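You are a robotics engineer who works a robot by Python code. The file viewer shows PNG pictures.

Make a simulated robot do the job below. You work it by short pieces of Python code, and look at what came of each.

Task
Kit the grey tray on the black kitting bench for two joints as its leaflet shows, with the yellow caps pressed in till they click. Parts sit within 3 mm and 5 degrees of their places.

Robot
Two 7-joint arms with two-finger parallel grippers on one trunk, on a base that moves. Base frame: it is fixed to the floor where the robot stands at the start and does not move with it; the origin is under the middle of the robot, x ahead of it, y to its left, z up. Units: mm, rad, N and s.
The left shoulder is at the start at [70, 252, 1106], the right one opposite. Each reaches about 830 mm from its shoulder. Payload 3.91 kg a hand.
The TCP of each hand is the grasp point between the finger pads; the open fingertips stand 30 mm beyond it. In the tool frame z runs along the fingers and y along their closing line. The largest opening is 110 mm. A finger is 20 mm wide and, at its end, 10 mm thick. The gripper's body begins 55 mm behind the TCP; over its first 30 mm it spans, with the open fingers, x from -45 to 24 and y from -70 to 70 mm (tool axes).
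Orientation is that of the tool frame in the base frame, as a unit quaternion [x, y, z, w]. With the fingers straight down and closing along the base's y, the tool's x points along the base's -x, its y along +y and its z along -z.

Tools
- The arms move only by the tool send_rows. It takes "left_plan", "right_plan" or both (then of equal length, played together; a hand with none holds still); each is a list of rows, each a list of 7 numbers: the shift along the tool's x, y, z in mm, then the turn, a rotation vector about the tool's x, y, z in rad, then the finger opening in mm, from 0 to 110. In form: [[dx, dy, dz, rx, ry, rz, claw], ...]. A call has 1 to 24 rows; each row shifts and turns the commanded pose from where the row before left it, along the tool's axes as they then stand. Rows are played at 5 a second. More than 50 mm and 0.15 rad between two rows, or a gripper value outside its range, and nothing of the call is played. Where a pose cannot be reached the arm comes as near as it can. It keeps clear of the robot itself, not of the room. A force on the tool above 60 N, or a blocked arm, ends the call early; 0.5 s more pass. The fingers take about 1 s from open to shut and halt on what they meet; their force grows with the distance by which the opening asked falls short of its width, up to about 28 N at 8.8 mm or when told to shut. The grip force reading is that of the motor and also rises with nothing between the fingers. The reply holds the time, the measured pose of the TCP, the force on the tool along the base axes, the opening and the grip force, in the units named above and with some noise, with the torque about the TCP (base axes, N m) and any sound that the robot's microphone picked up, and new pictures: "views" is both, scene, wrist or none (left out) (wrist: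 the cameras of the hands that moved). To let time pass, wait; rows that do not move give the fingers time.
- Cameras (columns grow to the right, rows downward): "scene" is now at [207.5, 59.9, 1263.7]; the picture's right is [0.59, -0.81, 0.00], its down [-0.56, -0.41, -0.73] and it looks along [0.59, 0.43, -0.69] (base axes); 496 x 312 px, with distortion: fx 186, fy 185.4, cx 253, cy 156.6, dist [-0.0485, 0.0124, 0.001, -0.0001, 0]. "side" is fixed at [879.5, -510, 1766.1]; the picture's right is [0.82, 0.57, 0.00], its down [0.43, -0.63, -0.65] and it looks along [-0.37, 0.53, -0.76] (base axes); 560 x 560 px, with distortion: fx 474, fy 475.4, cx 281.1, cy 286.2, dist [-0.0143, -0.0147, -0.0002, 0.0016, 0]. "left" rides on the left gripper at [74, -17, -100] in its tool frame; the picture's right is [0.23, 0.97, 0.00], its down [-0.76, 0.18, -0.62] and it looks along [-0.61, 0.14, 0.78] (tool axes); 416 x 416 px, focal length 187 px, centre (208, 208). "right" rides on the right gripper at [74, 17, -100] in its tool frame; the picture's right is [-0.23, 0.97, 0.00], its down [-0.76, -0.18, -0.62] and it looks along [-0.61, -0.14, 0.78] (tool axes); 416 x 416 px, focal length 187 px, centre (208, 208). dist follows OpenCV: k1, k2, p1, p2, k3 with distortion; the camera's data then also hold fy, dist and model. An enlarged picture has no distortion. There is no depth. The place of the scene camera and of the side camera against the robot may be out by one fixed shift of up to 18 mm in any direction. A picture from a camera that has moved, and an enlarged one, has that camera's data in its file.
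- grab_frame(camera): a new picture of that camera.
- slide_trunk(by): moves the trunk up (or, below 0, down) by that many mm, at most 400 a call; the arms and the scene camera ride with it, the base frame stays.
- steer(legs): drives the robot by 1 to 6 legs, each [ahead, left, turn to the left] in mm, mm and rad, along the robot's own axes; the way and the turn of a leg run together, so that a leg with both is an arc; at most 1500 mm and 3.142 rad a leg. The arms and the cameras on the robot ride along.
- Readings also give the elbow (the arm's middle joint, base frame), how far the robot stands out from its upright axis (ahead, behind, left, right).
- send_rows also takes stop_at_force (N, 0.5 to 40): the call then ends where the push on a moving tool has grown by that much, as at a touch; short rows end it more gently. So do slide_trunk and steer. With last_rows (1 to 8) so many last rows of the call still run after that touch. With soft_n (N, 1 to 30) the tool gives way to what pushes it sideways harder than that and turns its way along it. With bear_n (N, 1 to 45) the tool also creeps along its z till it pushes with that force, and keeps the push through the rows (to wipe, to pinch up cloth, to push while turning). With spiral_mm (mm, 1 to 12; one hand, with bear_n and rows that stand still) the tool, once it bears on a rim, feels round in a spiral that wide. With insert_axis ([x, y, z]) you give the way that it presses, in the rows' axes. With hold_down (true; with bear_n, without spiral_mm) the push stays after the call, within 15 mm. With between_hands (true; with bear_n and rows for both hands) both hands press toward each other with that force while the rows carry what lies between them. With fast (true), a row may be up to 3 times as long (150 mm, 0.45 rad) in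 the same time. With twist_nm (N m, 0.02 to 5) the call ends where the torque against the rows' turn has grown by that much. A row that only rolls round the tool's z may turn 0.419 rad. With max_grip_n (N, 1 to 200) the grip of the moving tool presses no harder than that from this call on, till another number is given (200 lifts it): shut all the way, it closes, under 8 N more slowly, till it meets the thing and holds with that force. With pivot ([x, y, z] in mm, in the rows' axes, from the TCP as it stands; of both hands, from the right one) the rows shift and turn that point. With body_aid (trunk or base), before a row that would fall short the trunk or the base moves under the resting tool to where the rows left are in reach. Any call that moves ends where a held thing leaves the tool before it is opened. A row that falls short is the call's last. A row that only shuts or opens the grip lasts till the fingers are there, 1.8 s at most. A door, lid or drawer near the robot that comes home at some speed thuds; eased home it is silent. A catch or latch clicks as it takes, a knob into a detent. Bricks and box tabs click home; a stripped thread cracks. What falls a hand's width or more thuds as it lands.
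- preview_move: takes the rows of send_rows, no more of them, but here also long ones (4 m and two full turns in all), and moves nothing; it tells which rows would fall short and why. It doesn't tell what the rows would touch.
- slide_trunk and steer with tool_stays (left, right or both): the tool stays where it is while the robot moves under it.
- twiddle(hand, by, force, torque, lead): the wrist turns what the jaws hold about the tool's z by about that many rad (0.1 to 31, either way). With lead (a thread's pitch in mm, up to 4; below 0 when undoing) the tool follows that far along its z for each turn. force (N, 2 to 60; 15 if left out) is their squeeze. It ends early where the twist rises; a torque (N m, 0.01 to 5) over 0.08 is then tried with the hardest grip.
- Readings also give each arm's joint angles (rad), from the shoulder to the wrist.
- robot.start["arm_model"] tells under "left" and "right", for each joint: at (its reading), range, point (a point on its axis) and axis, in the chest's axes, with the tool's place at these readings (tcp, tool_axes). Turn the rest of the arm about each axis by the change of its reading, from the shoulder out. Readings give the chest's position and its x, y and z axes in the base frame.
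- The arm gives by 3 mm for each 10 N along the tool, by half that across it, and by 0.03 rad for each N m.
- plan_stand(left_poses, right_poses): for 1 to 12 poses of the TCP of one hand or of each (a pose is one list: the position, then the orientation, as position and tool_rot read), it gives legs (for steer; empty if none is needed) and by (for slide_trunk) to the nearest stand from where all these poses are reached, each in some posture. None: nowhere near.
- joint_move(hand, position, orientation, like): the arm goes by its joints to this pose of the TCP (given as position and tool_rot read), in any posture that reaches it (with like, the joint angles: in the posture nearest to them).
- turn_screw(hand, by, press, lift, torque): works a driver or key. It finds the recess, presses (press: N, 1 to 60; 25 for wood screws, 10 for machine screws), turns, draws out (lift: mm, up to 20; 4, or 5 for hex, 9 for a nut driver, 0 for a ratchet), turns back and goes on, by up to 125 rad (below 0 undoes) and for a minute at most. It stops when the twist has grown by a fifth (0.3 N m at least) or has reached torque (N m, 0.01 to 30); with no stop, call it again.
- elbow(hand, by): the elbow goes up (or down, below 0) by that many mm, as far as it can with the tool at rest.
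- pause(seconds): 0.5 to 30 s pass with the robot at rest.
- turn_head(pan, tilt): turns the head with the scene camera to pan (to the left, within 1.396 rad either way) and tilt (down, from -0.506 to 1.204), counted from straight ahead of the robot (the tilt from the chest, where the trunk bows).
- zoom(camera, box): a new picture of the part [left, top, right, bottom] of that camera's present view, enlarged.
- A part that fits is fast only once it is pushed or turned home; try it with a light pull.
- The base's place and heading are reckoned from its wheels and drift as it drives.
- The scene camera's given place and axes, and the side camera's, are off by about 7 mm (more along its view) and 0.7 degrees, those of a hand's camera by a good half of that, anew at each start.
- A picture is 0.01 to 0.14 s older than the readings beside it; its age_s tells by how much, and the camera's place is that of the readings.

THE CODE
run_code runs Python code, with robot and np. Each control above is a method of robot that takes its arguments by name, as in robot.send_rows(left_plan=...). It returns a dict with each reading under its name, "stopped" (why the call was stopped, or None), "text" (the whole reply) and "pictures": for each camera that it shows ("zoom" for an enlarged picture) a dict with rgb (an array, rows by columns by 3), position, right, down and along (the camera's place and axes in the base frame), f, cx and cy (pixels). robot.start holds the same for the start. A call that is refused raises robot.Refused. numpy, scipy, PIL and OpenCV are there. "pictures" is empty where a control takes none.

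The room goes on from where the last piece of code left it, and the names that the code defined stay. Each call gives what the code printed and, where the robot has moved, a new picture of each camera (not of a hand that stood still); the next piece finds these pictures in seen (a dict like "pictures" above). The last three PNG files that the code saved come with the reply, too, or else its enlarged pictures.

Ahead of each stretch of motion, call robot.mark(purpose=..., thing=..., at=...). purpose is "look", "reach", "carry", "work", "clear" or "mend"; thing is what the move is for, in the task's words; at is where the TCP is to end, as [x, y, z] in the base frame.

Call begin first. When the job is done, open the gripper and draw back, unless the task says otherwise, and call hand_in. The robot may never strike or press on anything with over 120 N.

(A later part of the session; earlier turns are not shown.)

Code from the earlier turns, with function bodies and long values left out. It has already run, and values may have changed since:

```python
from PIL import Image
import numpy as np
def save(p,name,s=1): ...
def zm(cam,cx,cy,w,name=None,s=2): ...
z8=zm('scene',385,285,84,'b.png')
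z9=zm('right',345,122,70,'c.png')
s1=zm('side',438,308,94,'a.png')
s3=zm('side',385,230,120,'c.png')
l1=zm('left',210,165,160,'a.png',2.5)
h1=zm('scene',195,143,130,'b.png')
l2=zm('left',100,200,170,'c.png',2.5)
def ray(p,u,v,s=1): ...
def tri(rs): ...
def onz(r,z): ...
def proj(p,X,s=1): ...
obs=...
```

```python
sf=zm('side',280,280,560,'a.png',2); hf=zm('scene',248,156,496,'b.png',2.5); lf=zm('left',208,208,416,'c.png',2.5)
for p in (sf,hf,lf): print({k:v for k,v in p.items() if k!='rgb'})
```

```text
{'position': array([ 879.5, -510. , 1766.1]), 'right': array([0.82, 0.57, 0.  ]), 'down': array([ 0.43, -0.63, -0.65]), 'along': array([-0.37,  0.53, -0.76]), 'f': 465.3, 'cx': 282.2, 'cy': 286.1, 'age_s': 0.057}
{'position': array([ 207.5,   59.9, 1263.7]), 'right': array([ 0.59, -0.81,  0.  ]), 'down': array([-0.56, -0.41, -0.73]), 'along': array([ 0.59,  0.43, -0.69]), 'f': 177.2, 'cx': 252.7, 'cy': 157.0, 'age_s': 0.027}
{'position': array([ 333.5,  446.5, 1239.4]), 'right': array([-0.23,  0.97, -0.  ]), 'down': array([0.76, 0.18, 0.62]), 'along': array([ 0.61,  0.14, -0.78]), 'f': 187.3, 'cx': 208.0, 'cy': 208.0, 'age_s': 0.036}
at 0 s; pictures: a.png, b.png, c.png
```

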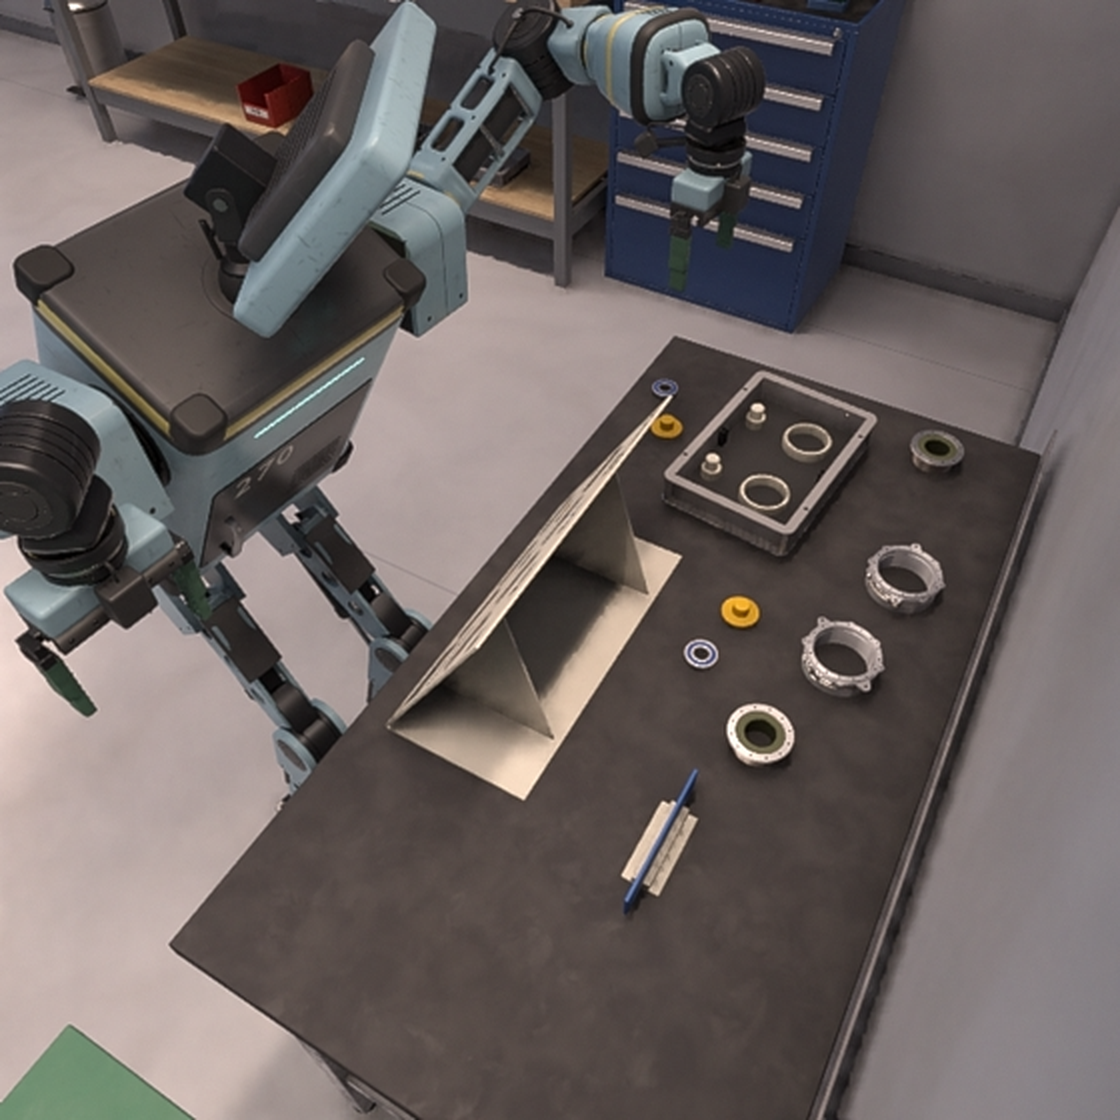

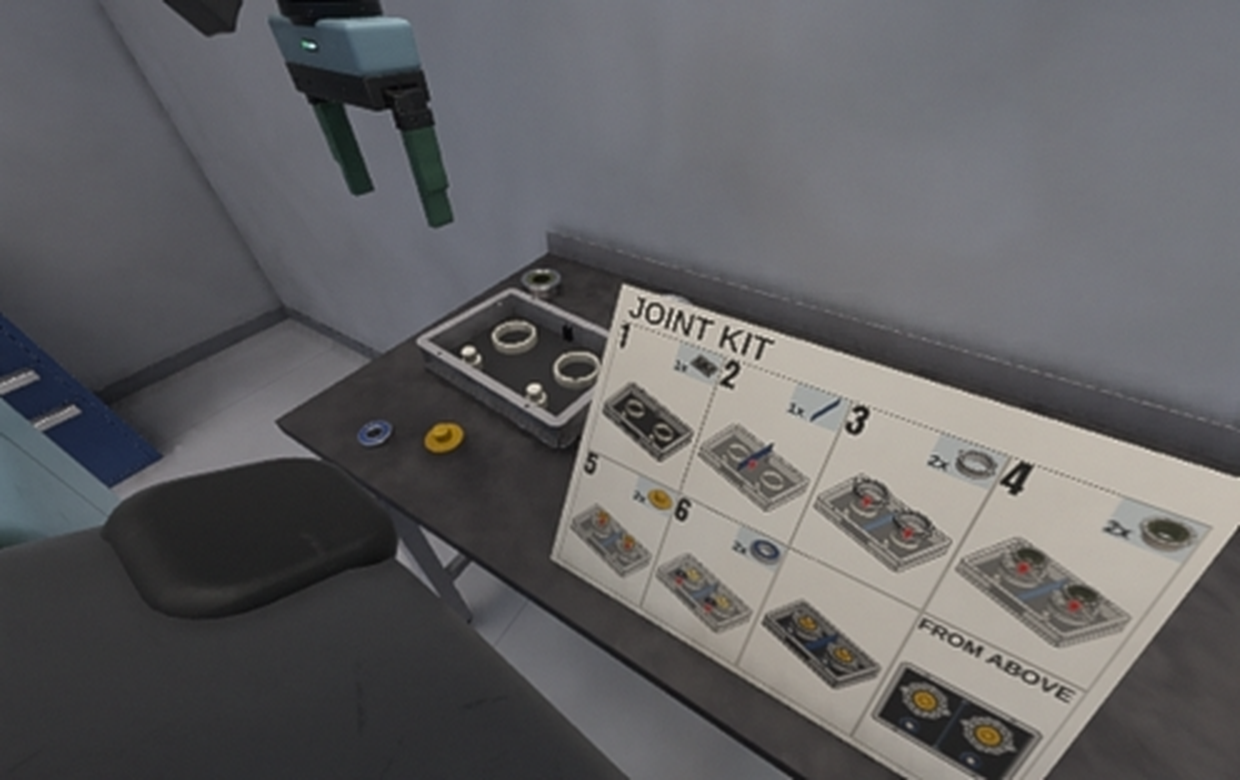

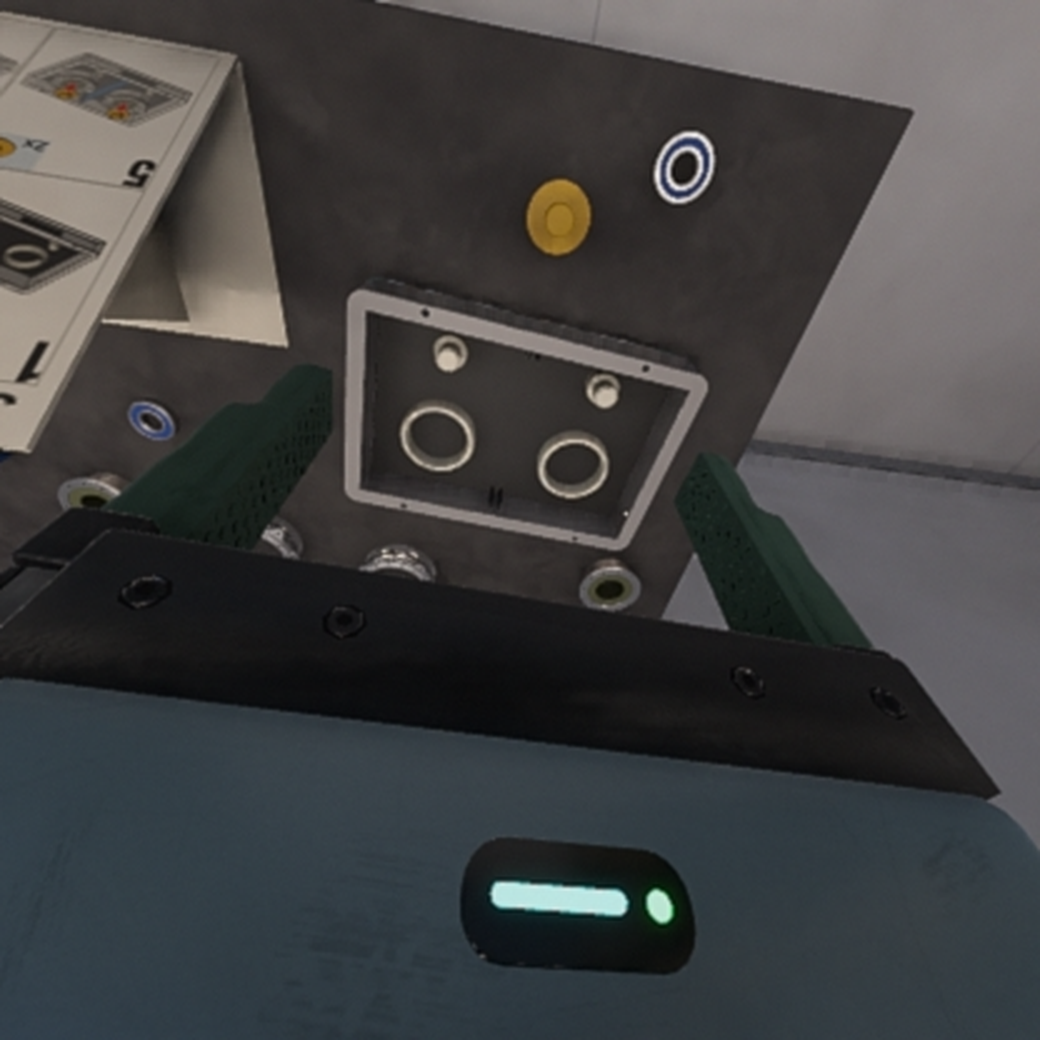

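```python
def t3(a,b,c):
    rs=[]
    if a: rs.append(ray(lf,*a,2.5))
    if b: rs.append(ray(hf,*b,2.5))
    if c: rs.append(ray(sf,*c,2))
    return tri(rs)
print('table corner',t3((914,110),(277,421),(674,336)))
print('table far corner',t3(None,(548,253),(1041,453)))
print('leaf bl',t3((240,54),(552,558),None))
print('leaf tl',t3((28,451),(623,284),(670,396)))
print('leaf base far l',t3((287,346),None,(681,556)))
print('bearing1',t3((684,166),(374,431),(665,386)))
print('cap1 top',t3((559,218),(443,431),(667,419)))
print('sleeve1',t3((610,589),(541,277),(937,447)))
print('bearing2',t3((151,420),None,(701,652)))
print('sleeve2',t3((93,496),None,(761,732)))
for n,uv,z in [('leaf br',(388,724),805),('leaf base far r',(524,799),805),('tbl near right',(171,945),805),('cap2',(741,605),830),('h1',(906,571),840),('h2',(843,651),840),('div a',(695,771),850),('div b',(627,899),850),('back',(830,1060),805)]:
    print(n,onz(ray(sf,*uv,2),z))
print('leaf tr',onz(ray(hf,1240,476,2.5),1060))
```

```text
table corner (array([256.18, 718.32, 798.66]), [7.2, 2.7, 6.6])
table far corner (array([876.96, 790.81, 789.22]), [0.2, 0.2])
leaf bl (array([332.15, 258.21, 813.9 ]), [2.7, 2.7])
leaf tl (array([ 484.04,  270.36, 1066.05]), [6.0, 1.2, 6.4])
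leaf base far l (array([526.49, 274.11, 804.91]), [5.5, 5.5])
bearing1 (array([323.36, 569.05, 816.64]), [7.6, 2.7, 7.5])
cap1 top (array([373.89, 488.38, 826.04]), [7.3, 0.4, 7.2])
sleeve1 (array([742.02, 666.1 , 825.7 ]), [5.4, 5.2, 3.1])
bearing2 (array([630.03, 141.06, 814.21]), [6.4, 6.4])
sleeve2 (array([740.93,  67.83, 826.57]), [12.8, 12.8])
leaf br [ 377.28 -152.    805.  ]
leaf base far r [ 567.92 -138.38  805.  ]
tbl near right [ 369.   -470.66  805.  ]
cap2 [645.16 228.15 830.  ]
h1 [798.8 393.4 840. ]
h2 [783.3  227.09 840.  ]
div a [716.74 -22.71 850.  ]
div b [ 730.81 -184.87  850.  ]
back [ 961.38 -190.14  805.  ]
leaf tr [ 526.14 -127.03 1060.  ]
at 0 s; pictures: none, as the robot has not moved
```

```python
import cv2
# leaflet plan view: inner tray corners (z9 at 2x): far-left,(775,425) far-right (190,603), near-right(66,362), near-left (612,182)
def rect_h(p,src,W=273,H=173,sc=4,m=20):
    src=np.float32(src)/2-0.5
    dst=np.float32([[0,0],[W,0],[W,H],[0,H]])*sc+m*sc
    Hm=cv2.getPerspectiveTransform(src,np.float32(dst))
    return cv2.warpPerspective(np.asarray(p['rgb']).astype(np.uint8),Hm,((W+2*m)*sc,(H+2*m)*sc),flags=cv2.INTER_CUBIC)
Image.fromarray(rect_h(z9,[(775,425),(190,603),(66,362),(612,182)])).save('a.png')
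z8b=zm('scene',386,292,84,'b.png')
def ortho(p,cx,cy,z,half,sc):
    # top view: up = +x, left = +y
    n=int(2*half*sc)
    g=(np.arange(n)+0.5)/sc-half
    Y,X=np.meshgrid(cy-g,cx-g)
    P=np.stack([X,Y,np.full_like(X,z)],-1)
    uv=proj(p,P)-0.5
    return cv2.remap(np.asarray(p['rgb']).astype(np.uint8),uv[...,0].astype(np.float32),uv[...,1].astype(np.float32),cv2.INTER_CUBIC)
Image.fromarray(np.hstack([ortho(s1,798.8,393.4,840,65,5),ortho(s1,783.3,227.1,840,65,5)])).save('c.png')
```

```text
Traceback (most recent call last):
  File "code10", line 10, in <module>
    z8b=zm('scene',386,292,84,'b.png')
  File "code2", line 5, in zm
    r=robot.zoom(camera=cam,box=[cx-w/2,cy-h/2,cx+w/2,cy+h/2])
Refused: 318.4193548387097 is not a number from 0 to 312
at 0 s; pictures: a.png
```

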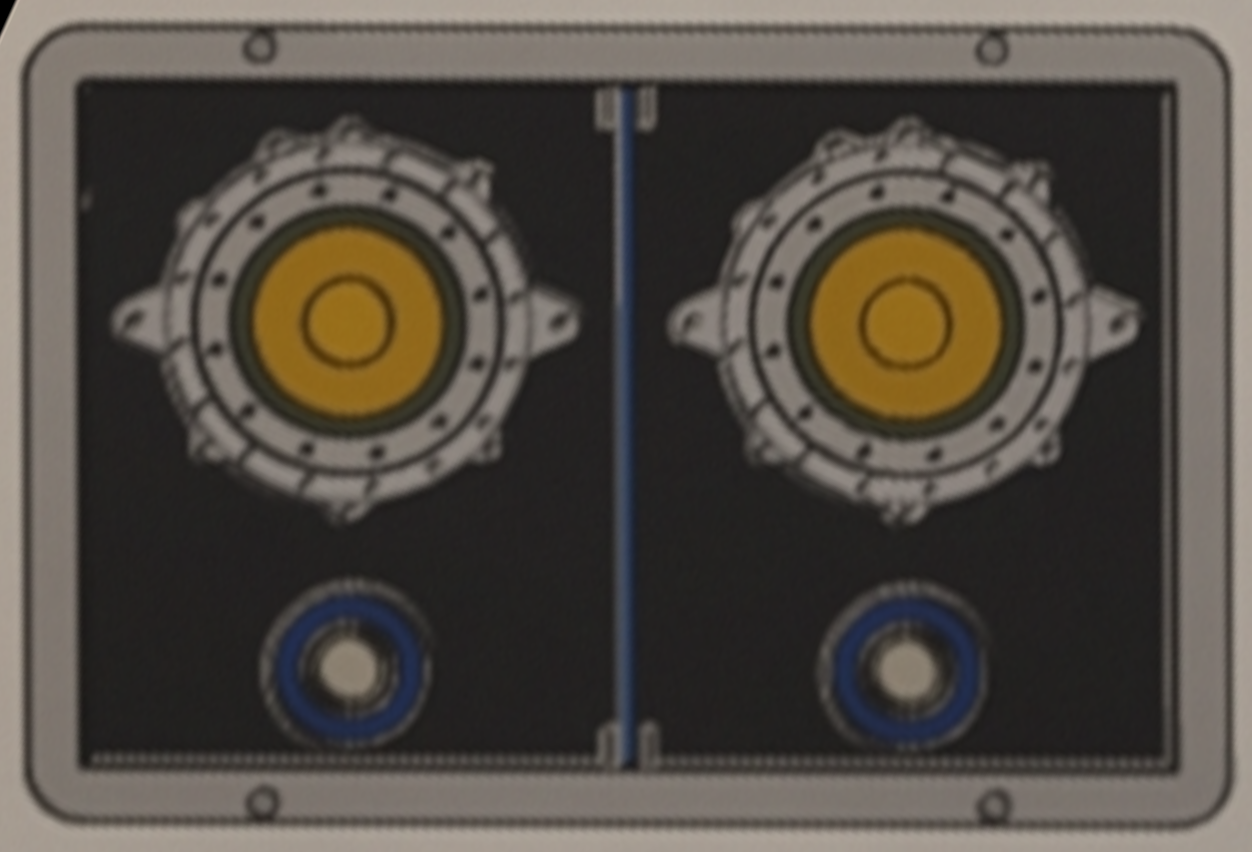

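```python
def ortho(p,cx,cy,z,half,sc):
    # top view: up = +x, left = +y
    n=int(2*half*sc)
    g=(np.arange(n)+0.5)/sc-half
    Y,X=np.meshgrid(cy-g,cx-g)
    P=np.stack([X,Y,np.full_like(X,z)],-1)
    uv=proj(p,P)-0.5
    return cv2.remap(np.asarray(p['rgb']).astype(np.uint8),uv[...,0].astype(np.float32),uv[...,1].astype(np.float32),cv2.INTER_CUBIC)
Image.fromarray(np.hstack([ortho(s1,798.8,393.4,840,70,5),ortho(s1,783.3,227.1,840,70,5)])).save('c.png')
# scene-cam plan view using the four holes
src=np.float32([(355,148),(741,353),(564,603),(206,394)])/2-0.5
dst=np.float32([(259,46),(992,49),(994,806),(262,803)])
Image.fromarray(cv2.warpPerspective(np.asarray(z8['rgb']).astype(np.uint8),cv2.getPerspectiveTransform(src,dst),(1252,852),flags=cv2.INTER_CUBIC)).save('a.png')
z3b=zm('scene',372,203,60,'b.png',2.5)
```

```text
at 0 s; pictures: c.png, a.png, b.png
```

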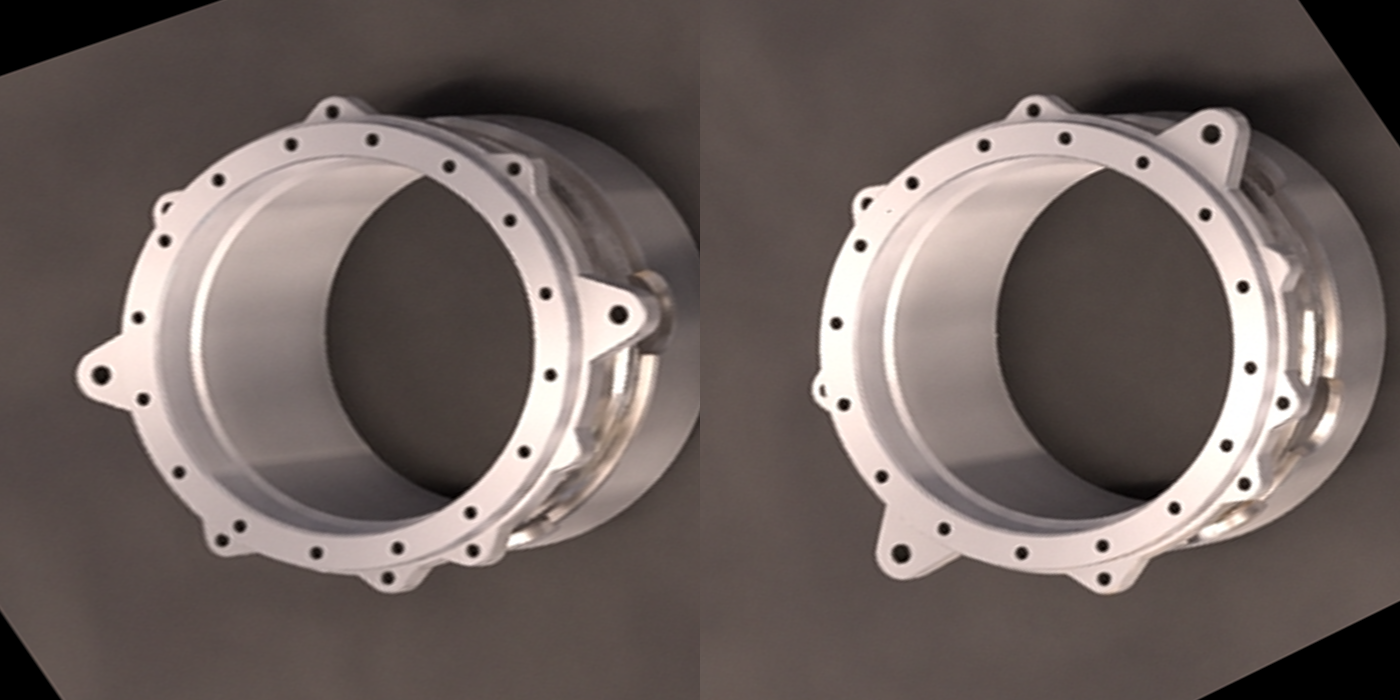

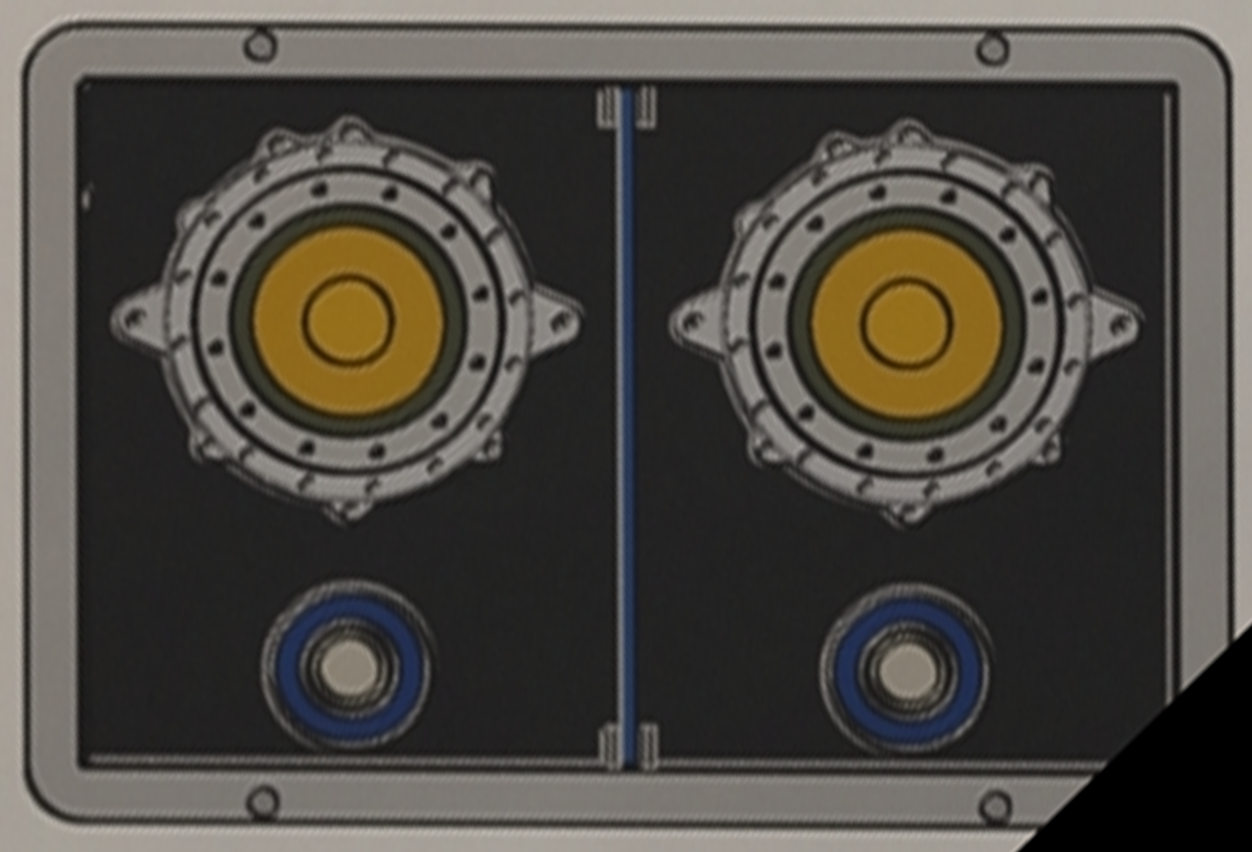

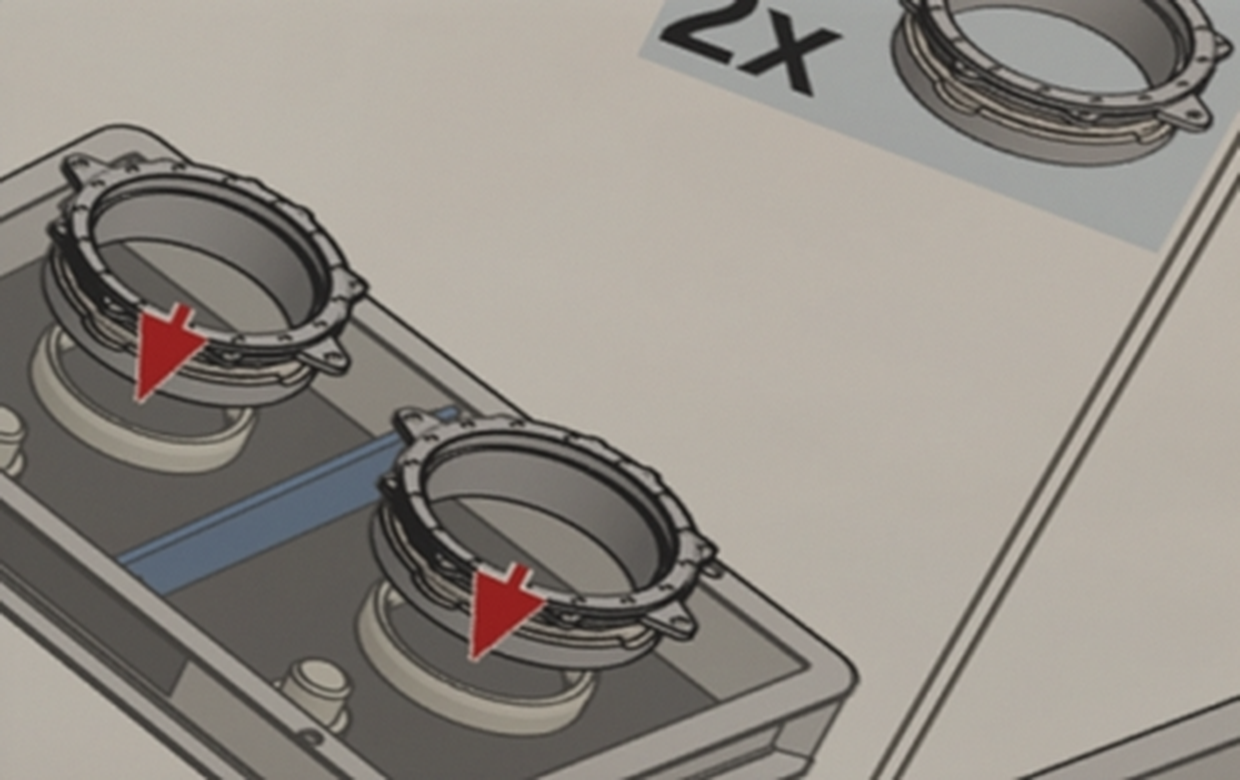

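```python
from scipy.spatial.transform import Rotation as Rot
def sympair(a,b):
    o1,d1=ray(sf,*a,2);o2,d2=ray(sf,*b,2)
    m=np.array([1,-1,1]); return tri([(o1*m,d1*m),(o2,d2)])
print('top front corner',sympair((198,418),(402,280)))
print('led',sympair((256,436),(363,358)))
print('panel bottom',sympair((203,570),(342,458)))
print('knee',sympair((305,745),(405,650)))
print('thigh cover top',sympair((245,635),(335,540)))
def Rd(psi): return (Rot.from_euler('z',psi,degrees=True)*Rot.from_quat([0,1,0,0]))
def pose(x,y,z,psi): return [x,y,z]+list(map(float,Rd(psi).as_quat()))
L=[pose(742,666,860,0),pose(374,488,850,0),pose(323,569,840,0),pose(575,563,860,0),pose(799,393,860,31)]
R=[pose(724,-104,860,-85),pose(783,227,860,-102),pose(741,68,860,0),pose(645,228,850,0),pose(630,141,840,0),pose(549,493,860,0),pose(573,424,860,24)]
print(robot.plan_stand(left_poses=L,right_poses=R)['text'])
print(robot.plan_stand(left_poses=L+R)['text'])
print(robot.plan_stand(right_poses=L+R)['text'])
r=robot.preview_move(left_plan=[[-100,0,200,0,0,0,110]]); print(r)
zm('side',140,330,200,'a.png',2); zm('scene',190,235,130,'b.png',2); rf=zm('right',208,208,416,'c.png',2.5)
```

```text
top front corner (array([ 206.29,  145.1 , 1187.19]), [1.4, 1.4])
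led (array([ 189.82,   82.09, 1112.03]), [0.4, 0.4])
panel bottom (array([ 46.04, 129.88, 845.53]), [0.1, 0.1])
knee (array([100.57, 119.04, 429.23]), [3.9, 3.9])
thigh cover top (array([ 19.93, 103.9 , 666.29]), [9.1, 9.1])
legs: None
by: None
legs: [[225.0, 0.0, 0.0], [0.0, 0.0, -0.262]]
by: 0.0
legs: [[75.0, 300.0, 0.0], [0.0, 0.0, 1.047]]
by: 0.0
{'stopped': None, 'text': 'every row is in reach', 'every row is in reach': '', 'pictures': {}}
at 0 s; pictures: scene, side, a.png, b.png, c.png
```

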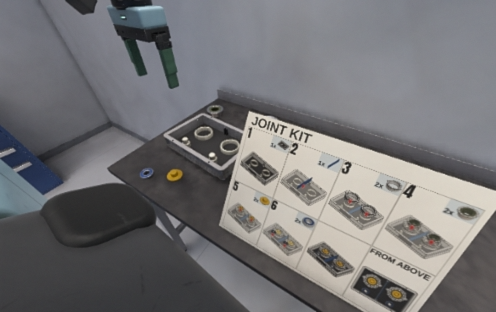

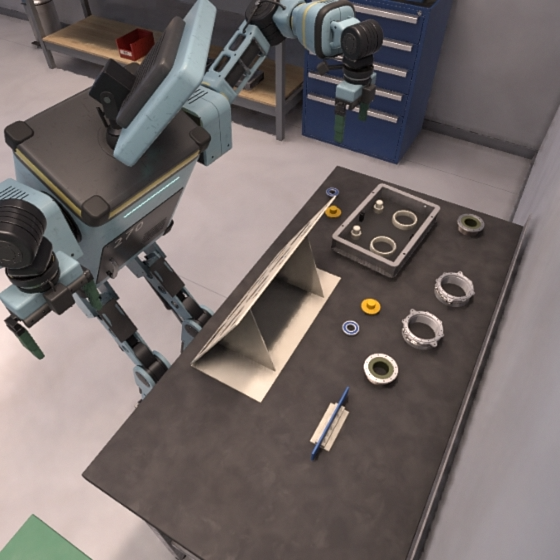

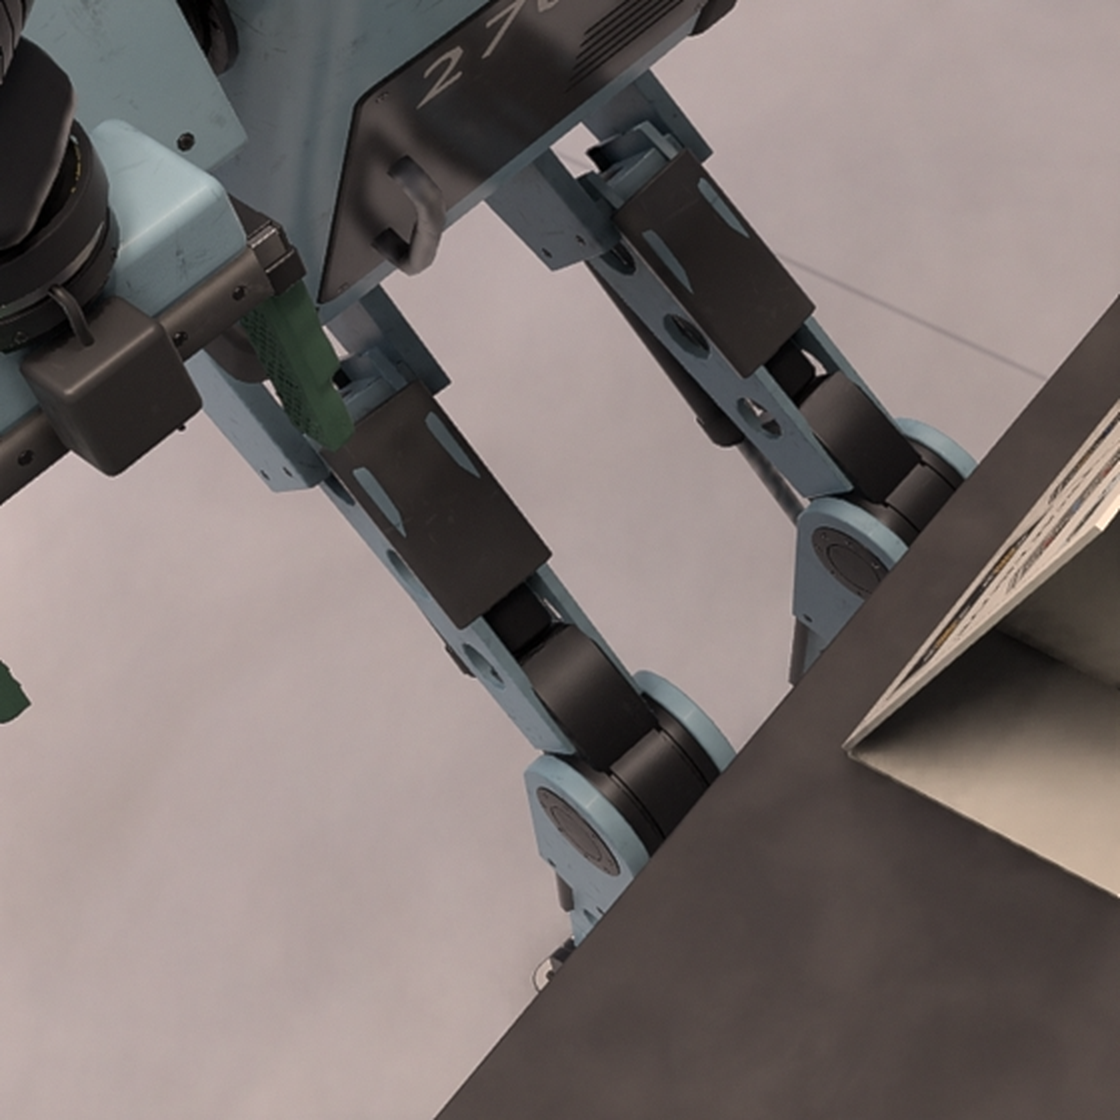

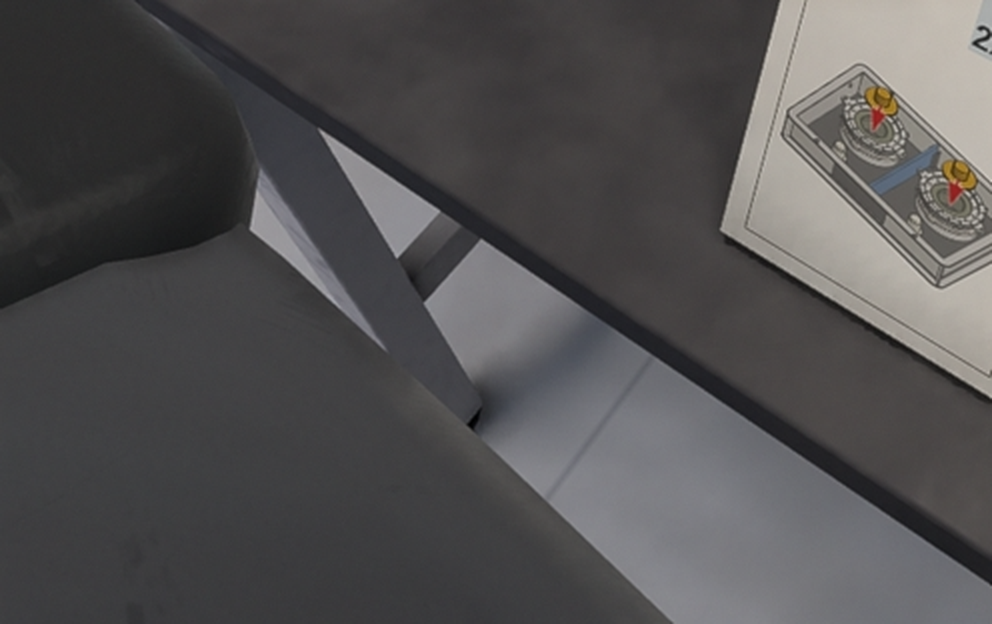

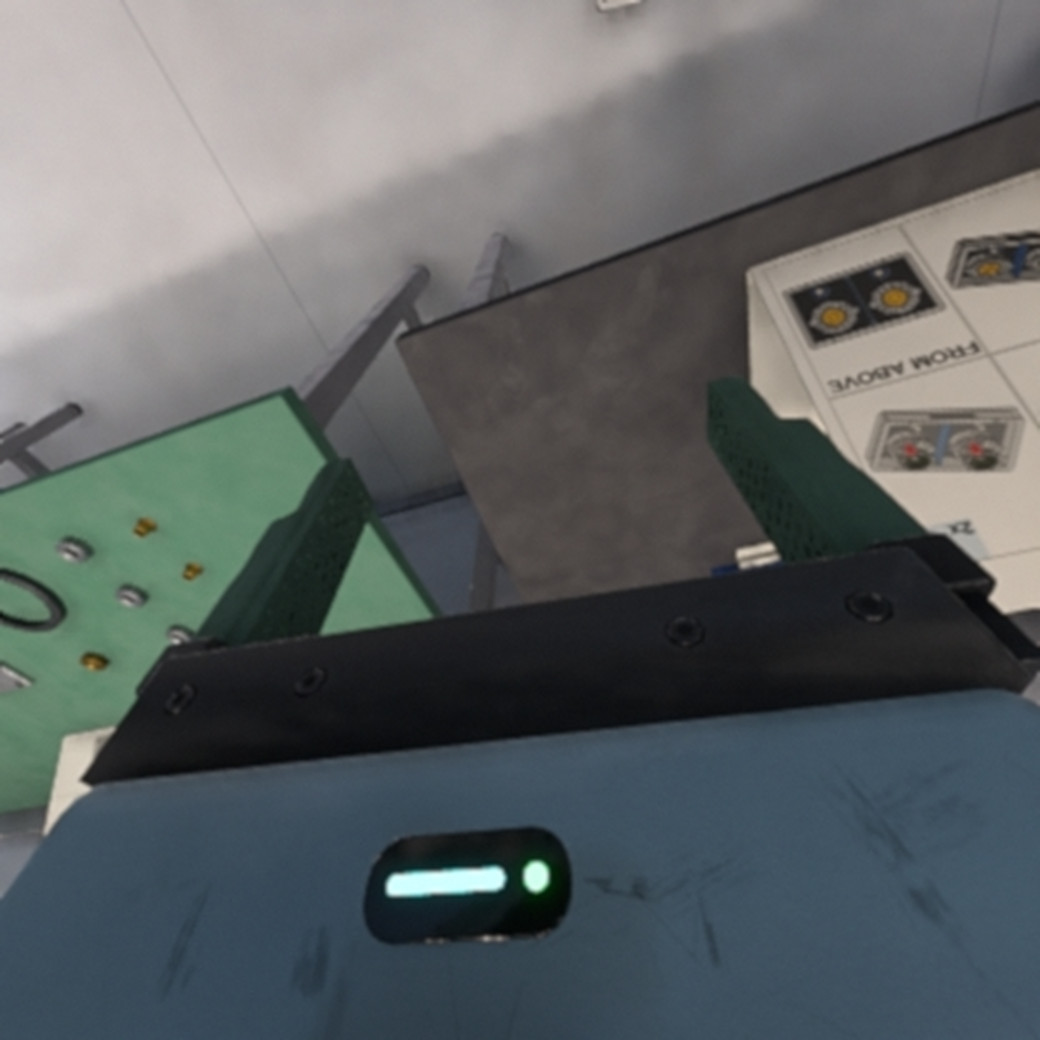

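```python
from scipy.optimize import least_squares
AM=robot.start['arm_model']
def rodr(a,t):
    K=np.array([[0,-a[2],a[1]],[a[2],0,-a[0]],[-a[1],a[0],0]]); return np.eye(3)+np.sin(t)*K+(1-np.cos(t))*K@K
def fk(q,hand='left'):
    m=AM[hand]; R=np.eye(3); t=np.zeros(3); pts=[]
    for i in range(7):
        p=np.array(m['point'][i]); a=np.array(m['axis'][i]); a=a/np.linalg.norm(a)
        pts.append(R@p+t)
        Ri=rodr(a,q[i]-m['at'][i]); t=R@(p-Ri@p)+t; R=R@Ri
    return np.array(pts),R@np.array(m['tcp'])+t,R@np.array(m['tool_axes']).T
C0=np.array(robot.start['chest position']); CA0=np.array(robot.start['chest axes']).T
def chest(st):
    Rz=Rot.from_euler('z',st[2],degrees=True).as_matrix(); return Rz@C0+np.array([st[0],st[1],0]),Rz@CA0
def ik(P,psi,ch,q0,hand='left',ez=None):
    C,CA=ch; Rt=Rd(psi).as_matrix(); rg=np.array(AM[hand]['range'])
    def f(q):
        pts,t,R=fk(q,hand)
        e=[*(CA@t+C-P),*(300*Rot.from_matrix(CA@R@Rt.T).as_rotvec())]
        if ez is None: e+=list(0.5*(q-q0))
        else: e.append(0.01*((CA@pts[3]+C)[2]-ez))
        return np.array(e)
    s=least_squares(f,np.clip(q0,rg[:,0]+.06,rg[:,1]-.06),bounds=(rg[:,0]+.05,rg[:,1]-.05),max_nfev=60)
    pts,t,R=fk(s.x,hand)
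    return s.x,np.linalg.norm(s.fun[:6]),(CA@pts.T).T+C
LA=np.array([484,270,1066.]);LB=np.array([526,-140,1066.])
def leafclear(pts):
    E=LA+np.linspace(0,1,30)[:,None]*(LB-LA)
    A=np.vstack([pts[1]+np.linspace(0,1,20)[:,None]*(pts[3]-pts[1]),pts[3]+np.linspace(0,1,20)[:,None]*(pts[5]-pts[3])])
    return np.min(np.linalg.norm(A[:,None]-E[None],axis=2))
q0=np.array(AM['left']['at'])
T={'div':(724,-104,858,-85),'divp':(549,493,860,0),'h1':(799,393,850,31),'h2':(783,227,850,-102),'s1':(742,666,855,0),'s2':(741,68,855,-30),'c1':(374,488,845,0),'c2':(645,228,845,0),'b1':(323,569,836,0),'b2':(630,141,836,-30),'pegR':(487,424,865,0),'ringL':(575,563,860,24)}
for st in [(200,0,0),(200,40,0),(215,30,-5)]:
    ch=chest(st); print(st, ch[1]@np.array([20,252,0])+ch[0])
    for k,v in T.items():
        out=[]
        for ez in (None,1500):
            q,e,pts=ik(np.array(v[:3]),v[3],ch,q0,ez=ez); out.append(f"{q} e={e:.1f} el={pts[3].round()} clr={leafclear(pts):.0f}")
        print(k,*out)
```

```text
(200, 0, 0) [ 270.54  252.7  1104.9 ]
div [-1.1   2.52  1.47  1.98  1.45 -1.13 -0.11] e=210.4 el=[ 557.  423. 1090.] clr=99 [-1.1   2.52  1.47  1.98  1.45 -1.13 -0.11] e=210.4 el=[ 557.  423. 1090.] clr=99
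divp [-0.02  1.29  0.53  2.1   1.35 -1.67  0.37] e=0.0 el=[ 253.  577. 1025.] clr=217 [-1.1   1.45  1.43  2.1   1.48 -1.41  0.41] e=0.0 el=[ 259.  587. 1101.] clr=218
h1 [-0.64  2.52  0.51  1.27  2.24 -0.98  0.79] e=0.0 el=[ 535.  436. 1194.] clr=138 [-0.64  2.52  0.51  1.27  2.24 -0.98  0.79] e=0.0 el=[ 535.  436. 1194.] clr=138
h2 [-1.    2.52  1.28  1.46  1.65 -1.32 -0.96] e=0.0 el=[ 557.  424. 1113.] clr=104 [-1.    2.52  1.28  1.46  1.65 -1.32 -0.96] e=0.1 el=[ 557.  424. 1113.] clr=105
s1 [-0.86  2.25  0.52  0.59  2.42 -1.24 -0.52] e=0.0 el=[ 493.  501. 1124.] clr=155 [-0.81  2.35  0.13  0.59  2.81 -1.18 -0.62] e=0.1 el=[ 508.  486. 1135.] clr=148
s2 [-1.1   2.52  1.47  1.81  1.49 -1.32  0.67] e=79.9 el=[ 557.  424. 1089.] clr=99 [-1.1   2.52  1.47  1.81  1.49 -1.32  0.67] e=79.9 el=[ 557.  424. 1089.] clr=99
c1 [ 0.84  2.29 -1.25  2.46  1.48 -0.56  0.36] e=3.5 el=[ 215.  521. 1296.] clr=218 [ 0.27  2.48 -1.07  2.46  1.46 -0.08  0.51] e=3.5 el=[ 343.  478. 1341.] clr=216
c2 [-0.51  2.52  0.63  2.06  1.75 -0.87  1.16] e=0.0 el=[ 522.  433. 1230.] clr=127 [-0.51  2.52  0.63  2.06  1.75 -0.87  1.16] e=0.0 el=[ 522.  433. 1230.] clr=127
b1 [ 0.84  2.34 -1.49  2.25  1.84 -0.4  -0.23] e=0.0 el=[ 205.  512. 1306.] clr=218 [ 0.41  2.39 -1.36  2.25  2.81 -0.14 -1.09] e=0.0 el=[ 299.  502. 1326.] clr=218
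b2 [-0.96  2.52  1.21  2.05  1.5  -1.26  0.9 ] e=0.0 el=[ 556.  425. 1122.] clr=107 [-0.96  2.52  1.2   2.05  1.5  -1.26  0.9 ] e=0.1 el=[ 556.  425. 1122.] clr=107
pegR [ 0.58  2.06 -0.58  2.43  1.56 -0.89  0.7 ] e=0.0 el=[ 286.  554. 1250.] clr=154 [ 0.18  2.52 -0.51  2.43  1.81 -0.34  0.59] e=0.0 el=[ 381.  460. 1343.] clr=154
ringL [ 0.41  1.92 -0.4   1.83  1.83 -1.02  0.55] e=0.0 el=[ 309.  569. 1206.] clr=216 [-0.06  2.49 -0.55  1.83  2.81 -0.51 -0.11] e=0.0 el=[ 430.  468. 1305.] clr=198
(200, 40, 0) [ 270.54  292.7  1104.9 ]
div [-1.1   2.52  1.47  2.    1.44 -1.08 -0.09] e=243.5 el=[ 557.  464. 1089.] clr=125 [-1.1   2.52  1.47  2.    1.44 -1.08 -0.09] e=243.5 el=[ 557.  464. 1089.] clr=125
divp [ 0.42  1.91 -0.32  2.19  1.62 -1.05  0.56] e=0.0 el=[ 308.  610. 1203.] clr=218 [ 0.04  2.52 -0.41  2.19  2.22 -0.39  0.21] e=0.0 el=[ 413.  497. 1327.] clr=212
h1 [-0.68  2.52  0.64  1.32  2.11 -1.02  0.94] e=0.0 el=[ 540.  473. 1187.] clr=159 [-0.68  2.52  0.64  1.32  2.11 -1.02  0.94] e=0.0 el=[ 540.  473. 1187.] clr=159
h2 [-1.1   2.52  1.45  1.53  1.54 -1.39 -0.87] e=18.6 el=[ 557.  464. 1089.] clr=132 [-1.1   2.52  1.45  1.53  1.54 -1.39 -0.87] e=18.6 el=[ 557.  464. 1089.] clr=132
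s1 [-0.7   2.22  0.46  0.88  2.32 -1.14 -0.34] e=0.0 el=[ 478.  550. 1154.] clr=189 [-0.64  2.4  -0.    0.88  2.81 -1.03 -0.52] e=0.1 el=[ 506.  518. 1178.] clr=178
s2 [-1.1   2.52  1.47  1.85  1.48 -1.27  0.71] e=110.3 el=[ 557.  464. 1089.] clr=132 [-1.1   2.52  1.47  1.85  1.48 -1.27  0.71] e=110.3 el=[ 557.  464. 1089.] clr=132
c1 [ 0.13  2.51 -0.96  2.46  2.7  -0.01 -0.64] e=33.0 el=[ 382.  508. 1335.] clr=216 [ 0.12  2.51 -0.96  2.46  2.81 -0.01 -0.76] e=33.0 el=[ 383.  508. 1335.] clr=216
c2 [-0.66  2.52  0.85  2.04  1.67 -1.01  1.27] e=0.0 el=[ 539.  469. 1196.] clr=134 [-0.66  2.52  0.85  2.04  1.67 -1.01  1.27] e=0.0 el=[ 539.  469. 1196.] clr=134
b1 [ 0.22  2.45 -1.29  2.39  1.39  0.11  0.4 ] e=0.0 el=[ 347.  527. 1331.] clr=218 [ 0.33  2.43 -1.32  2.39  0.43  0.02  1.33] e=0.0 el=[ 319.  533. 1332.] clr=218
b2 [-1.1   2.52  1.38  2.06  1.43 -1.36  0.92] e=23.8 el=[ 557.  464. 1087.] clr=115 [-1.1   2.52  1.38  2.06  1.43 -1.36  0.92] e=23.8 el=[ 557.  464. 1087.] clr=115
pegR [ 1.23  1.7  -0.98  2.46  1.45 -1.34  0.81] e=10.6 el=[ 271.  626. 1129.] clr=161 [ 0.12  2.52 -0.37  2.46  1.73 -0.38  0.79] e=10.6 el=[ 397.  496. 1338.] clr=161
ringL [ 0.39  1.91 -0.33  1.94  1.75 -1.03  0.7 ] e=0.0 el=[ 311.  610. 1202.] clr=218 [-0.04  2.52 -0.49  1.94  2.68 -0.45  0.09] e=0.0 el=[ 429.  499. 1314.] clr=209
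(215, 30, -5) [ 307.29  275.59 1104.9 ]
div [-1.1   2.52  1.47  1.98  1.45 -1.15 -0.02] e=196.8 el=[ 608.  421. 1090.] clr=88 [-1.1   2.52  1.47  1.98  1.45 -1.15 -0.02] e=196.8 el=[ 608.  421. 1090.] clr=88
divp [-0.18  1.08  0.77  2.25  1.29 -1.81  0.4 ] e=0.0 el=[262. 584. 984.] clr=181 [-1.1   1.28  1.41  2.25  1.45 -1.41  0.48] e=0.0 el=[ 267.  607. 1103.] clr=181
h1 [-0.49  2.44  0.35  1.5   2.22 -0.88  0.91] e=0.0 el=[ 560.  460. 1223.] clr=139 [-0.46  2.52  0.24  1.5   2.34 -0.81  0.84] e=0.0 el=[ 565.  443. 1235.] clr=137
h2 [-0.72  2.52  0.86  1.63  1.85 -1.07 -0.86] e=0.0 el=[ 595.  428. 1180.] clr=114 [-0.72  2.52  0.86  1.63  1.85 -1.07 -0.86] e=0.1 el=[ 595.  428. 1181.] clr=114
s1 [-0.5   2.02  0.33  1.02  2.2  -1.12 -0.31] e=0.0 el=[ 478.  557. 1162.] clr=163 [-0.47  2.28 -0.18  1.02  2.81 -0.96 -0.57] e=0.0 el=[ 521.  514. 1199.] clr=152
s2 [-1.1   2.52  1.46  1.84  1.49 -1.35  0.79] e=60.3 el=[ 608.  421. 1089.] clr=88 [-1.1   2.52  1.46  1.84  1.49 -1.35  0.79] e=60.3 el=[ 608.  421. 1089.] clr=88
c1 [ 0.33  2.44 -1.29  2.46  2.67 -0.01 -0.8 ] e=31.7 el=[ 378.  507. 1335.] clr=181 [ 0.33  2.44 -1.29  2.46  2.81 -0.01 -0.94] e=31.7 el=[ 379.  507. 1335.] clr=181
c2 [-0.43  2.52  0.54  2.19  1.69 -0.8   1.33] e=0.0 el=[ 563.  436. 1247.] clr=139 [-0.43  2.52  0.54  2.19  1.69 -0.8   1.33] e=0.0 el=[ 563.  436. 1247.] clr=139
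b1 [ 0.29  2.4  -1.54  2.35  1.32  0.21  0.36] e=0.0 el=[ 379.  517. 1325.] clr=181 [ 0.51  2.4  -1.61  2.35  0.39  0.06  1.24] e=0.0 el=[ 327.  521. 1331.] clr=181
b2 [-0.86  2.52  1.08  2.15  1.5  -1.17  1.06] e=0.0 el=[ 604.  424. 1147.] clr=102 [-0.86  2.52  1.08  2.15  1.5  -1.17  1.06] e=0.1 el=[ 604.  424. 1147.] clr=103
pegR [ 0.21  2.52 -0.65  2.46  1.88 -0.28  0.52] e=27.3 el=[ 426.  476. 1345.] clr=177 [ 0.21  2.52 -0.65  2.46  1.88 -0.28  0.52] e=27.3 el=[ 426.  476. 1345.] clr=177
ringL [ 0.55  2.12 -0.73  2.    1.92 -0.78  0.57] e=0.0 el=[ 350.  568. 1261.] clr=181 [ 0.06  2.49 -0.72  2.    2.81 -0.4  -0.11] e=0.0 el=[ 456.  481. 1323.] clr=174
at 0 s; pictures: none, as the robot has not moved
```

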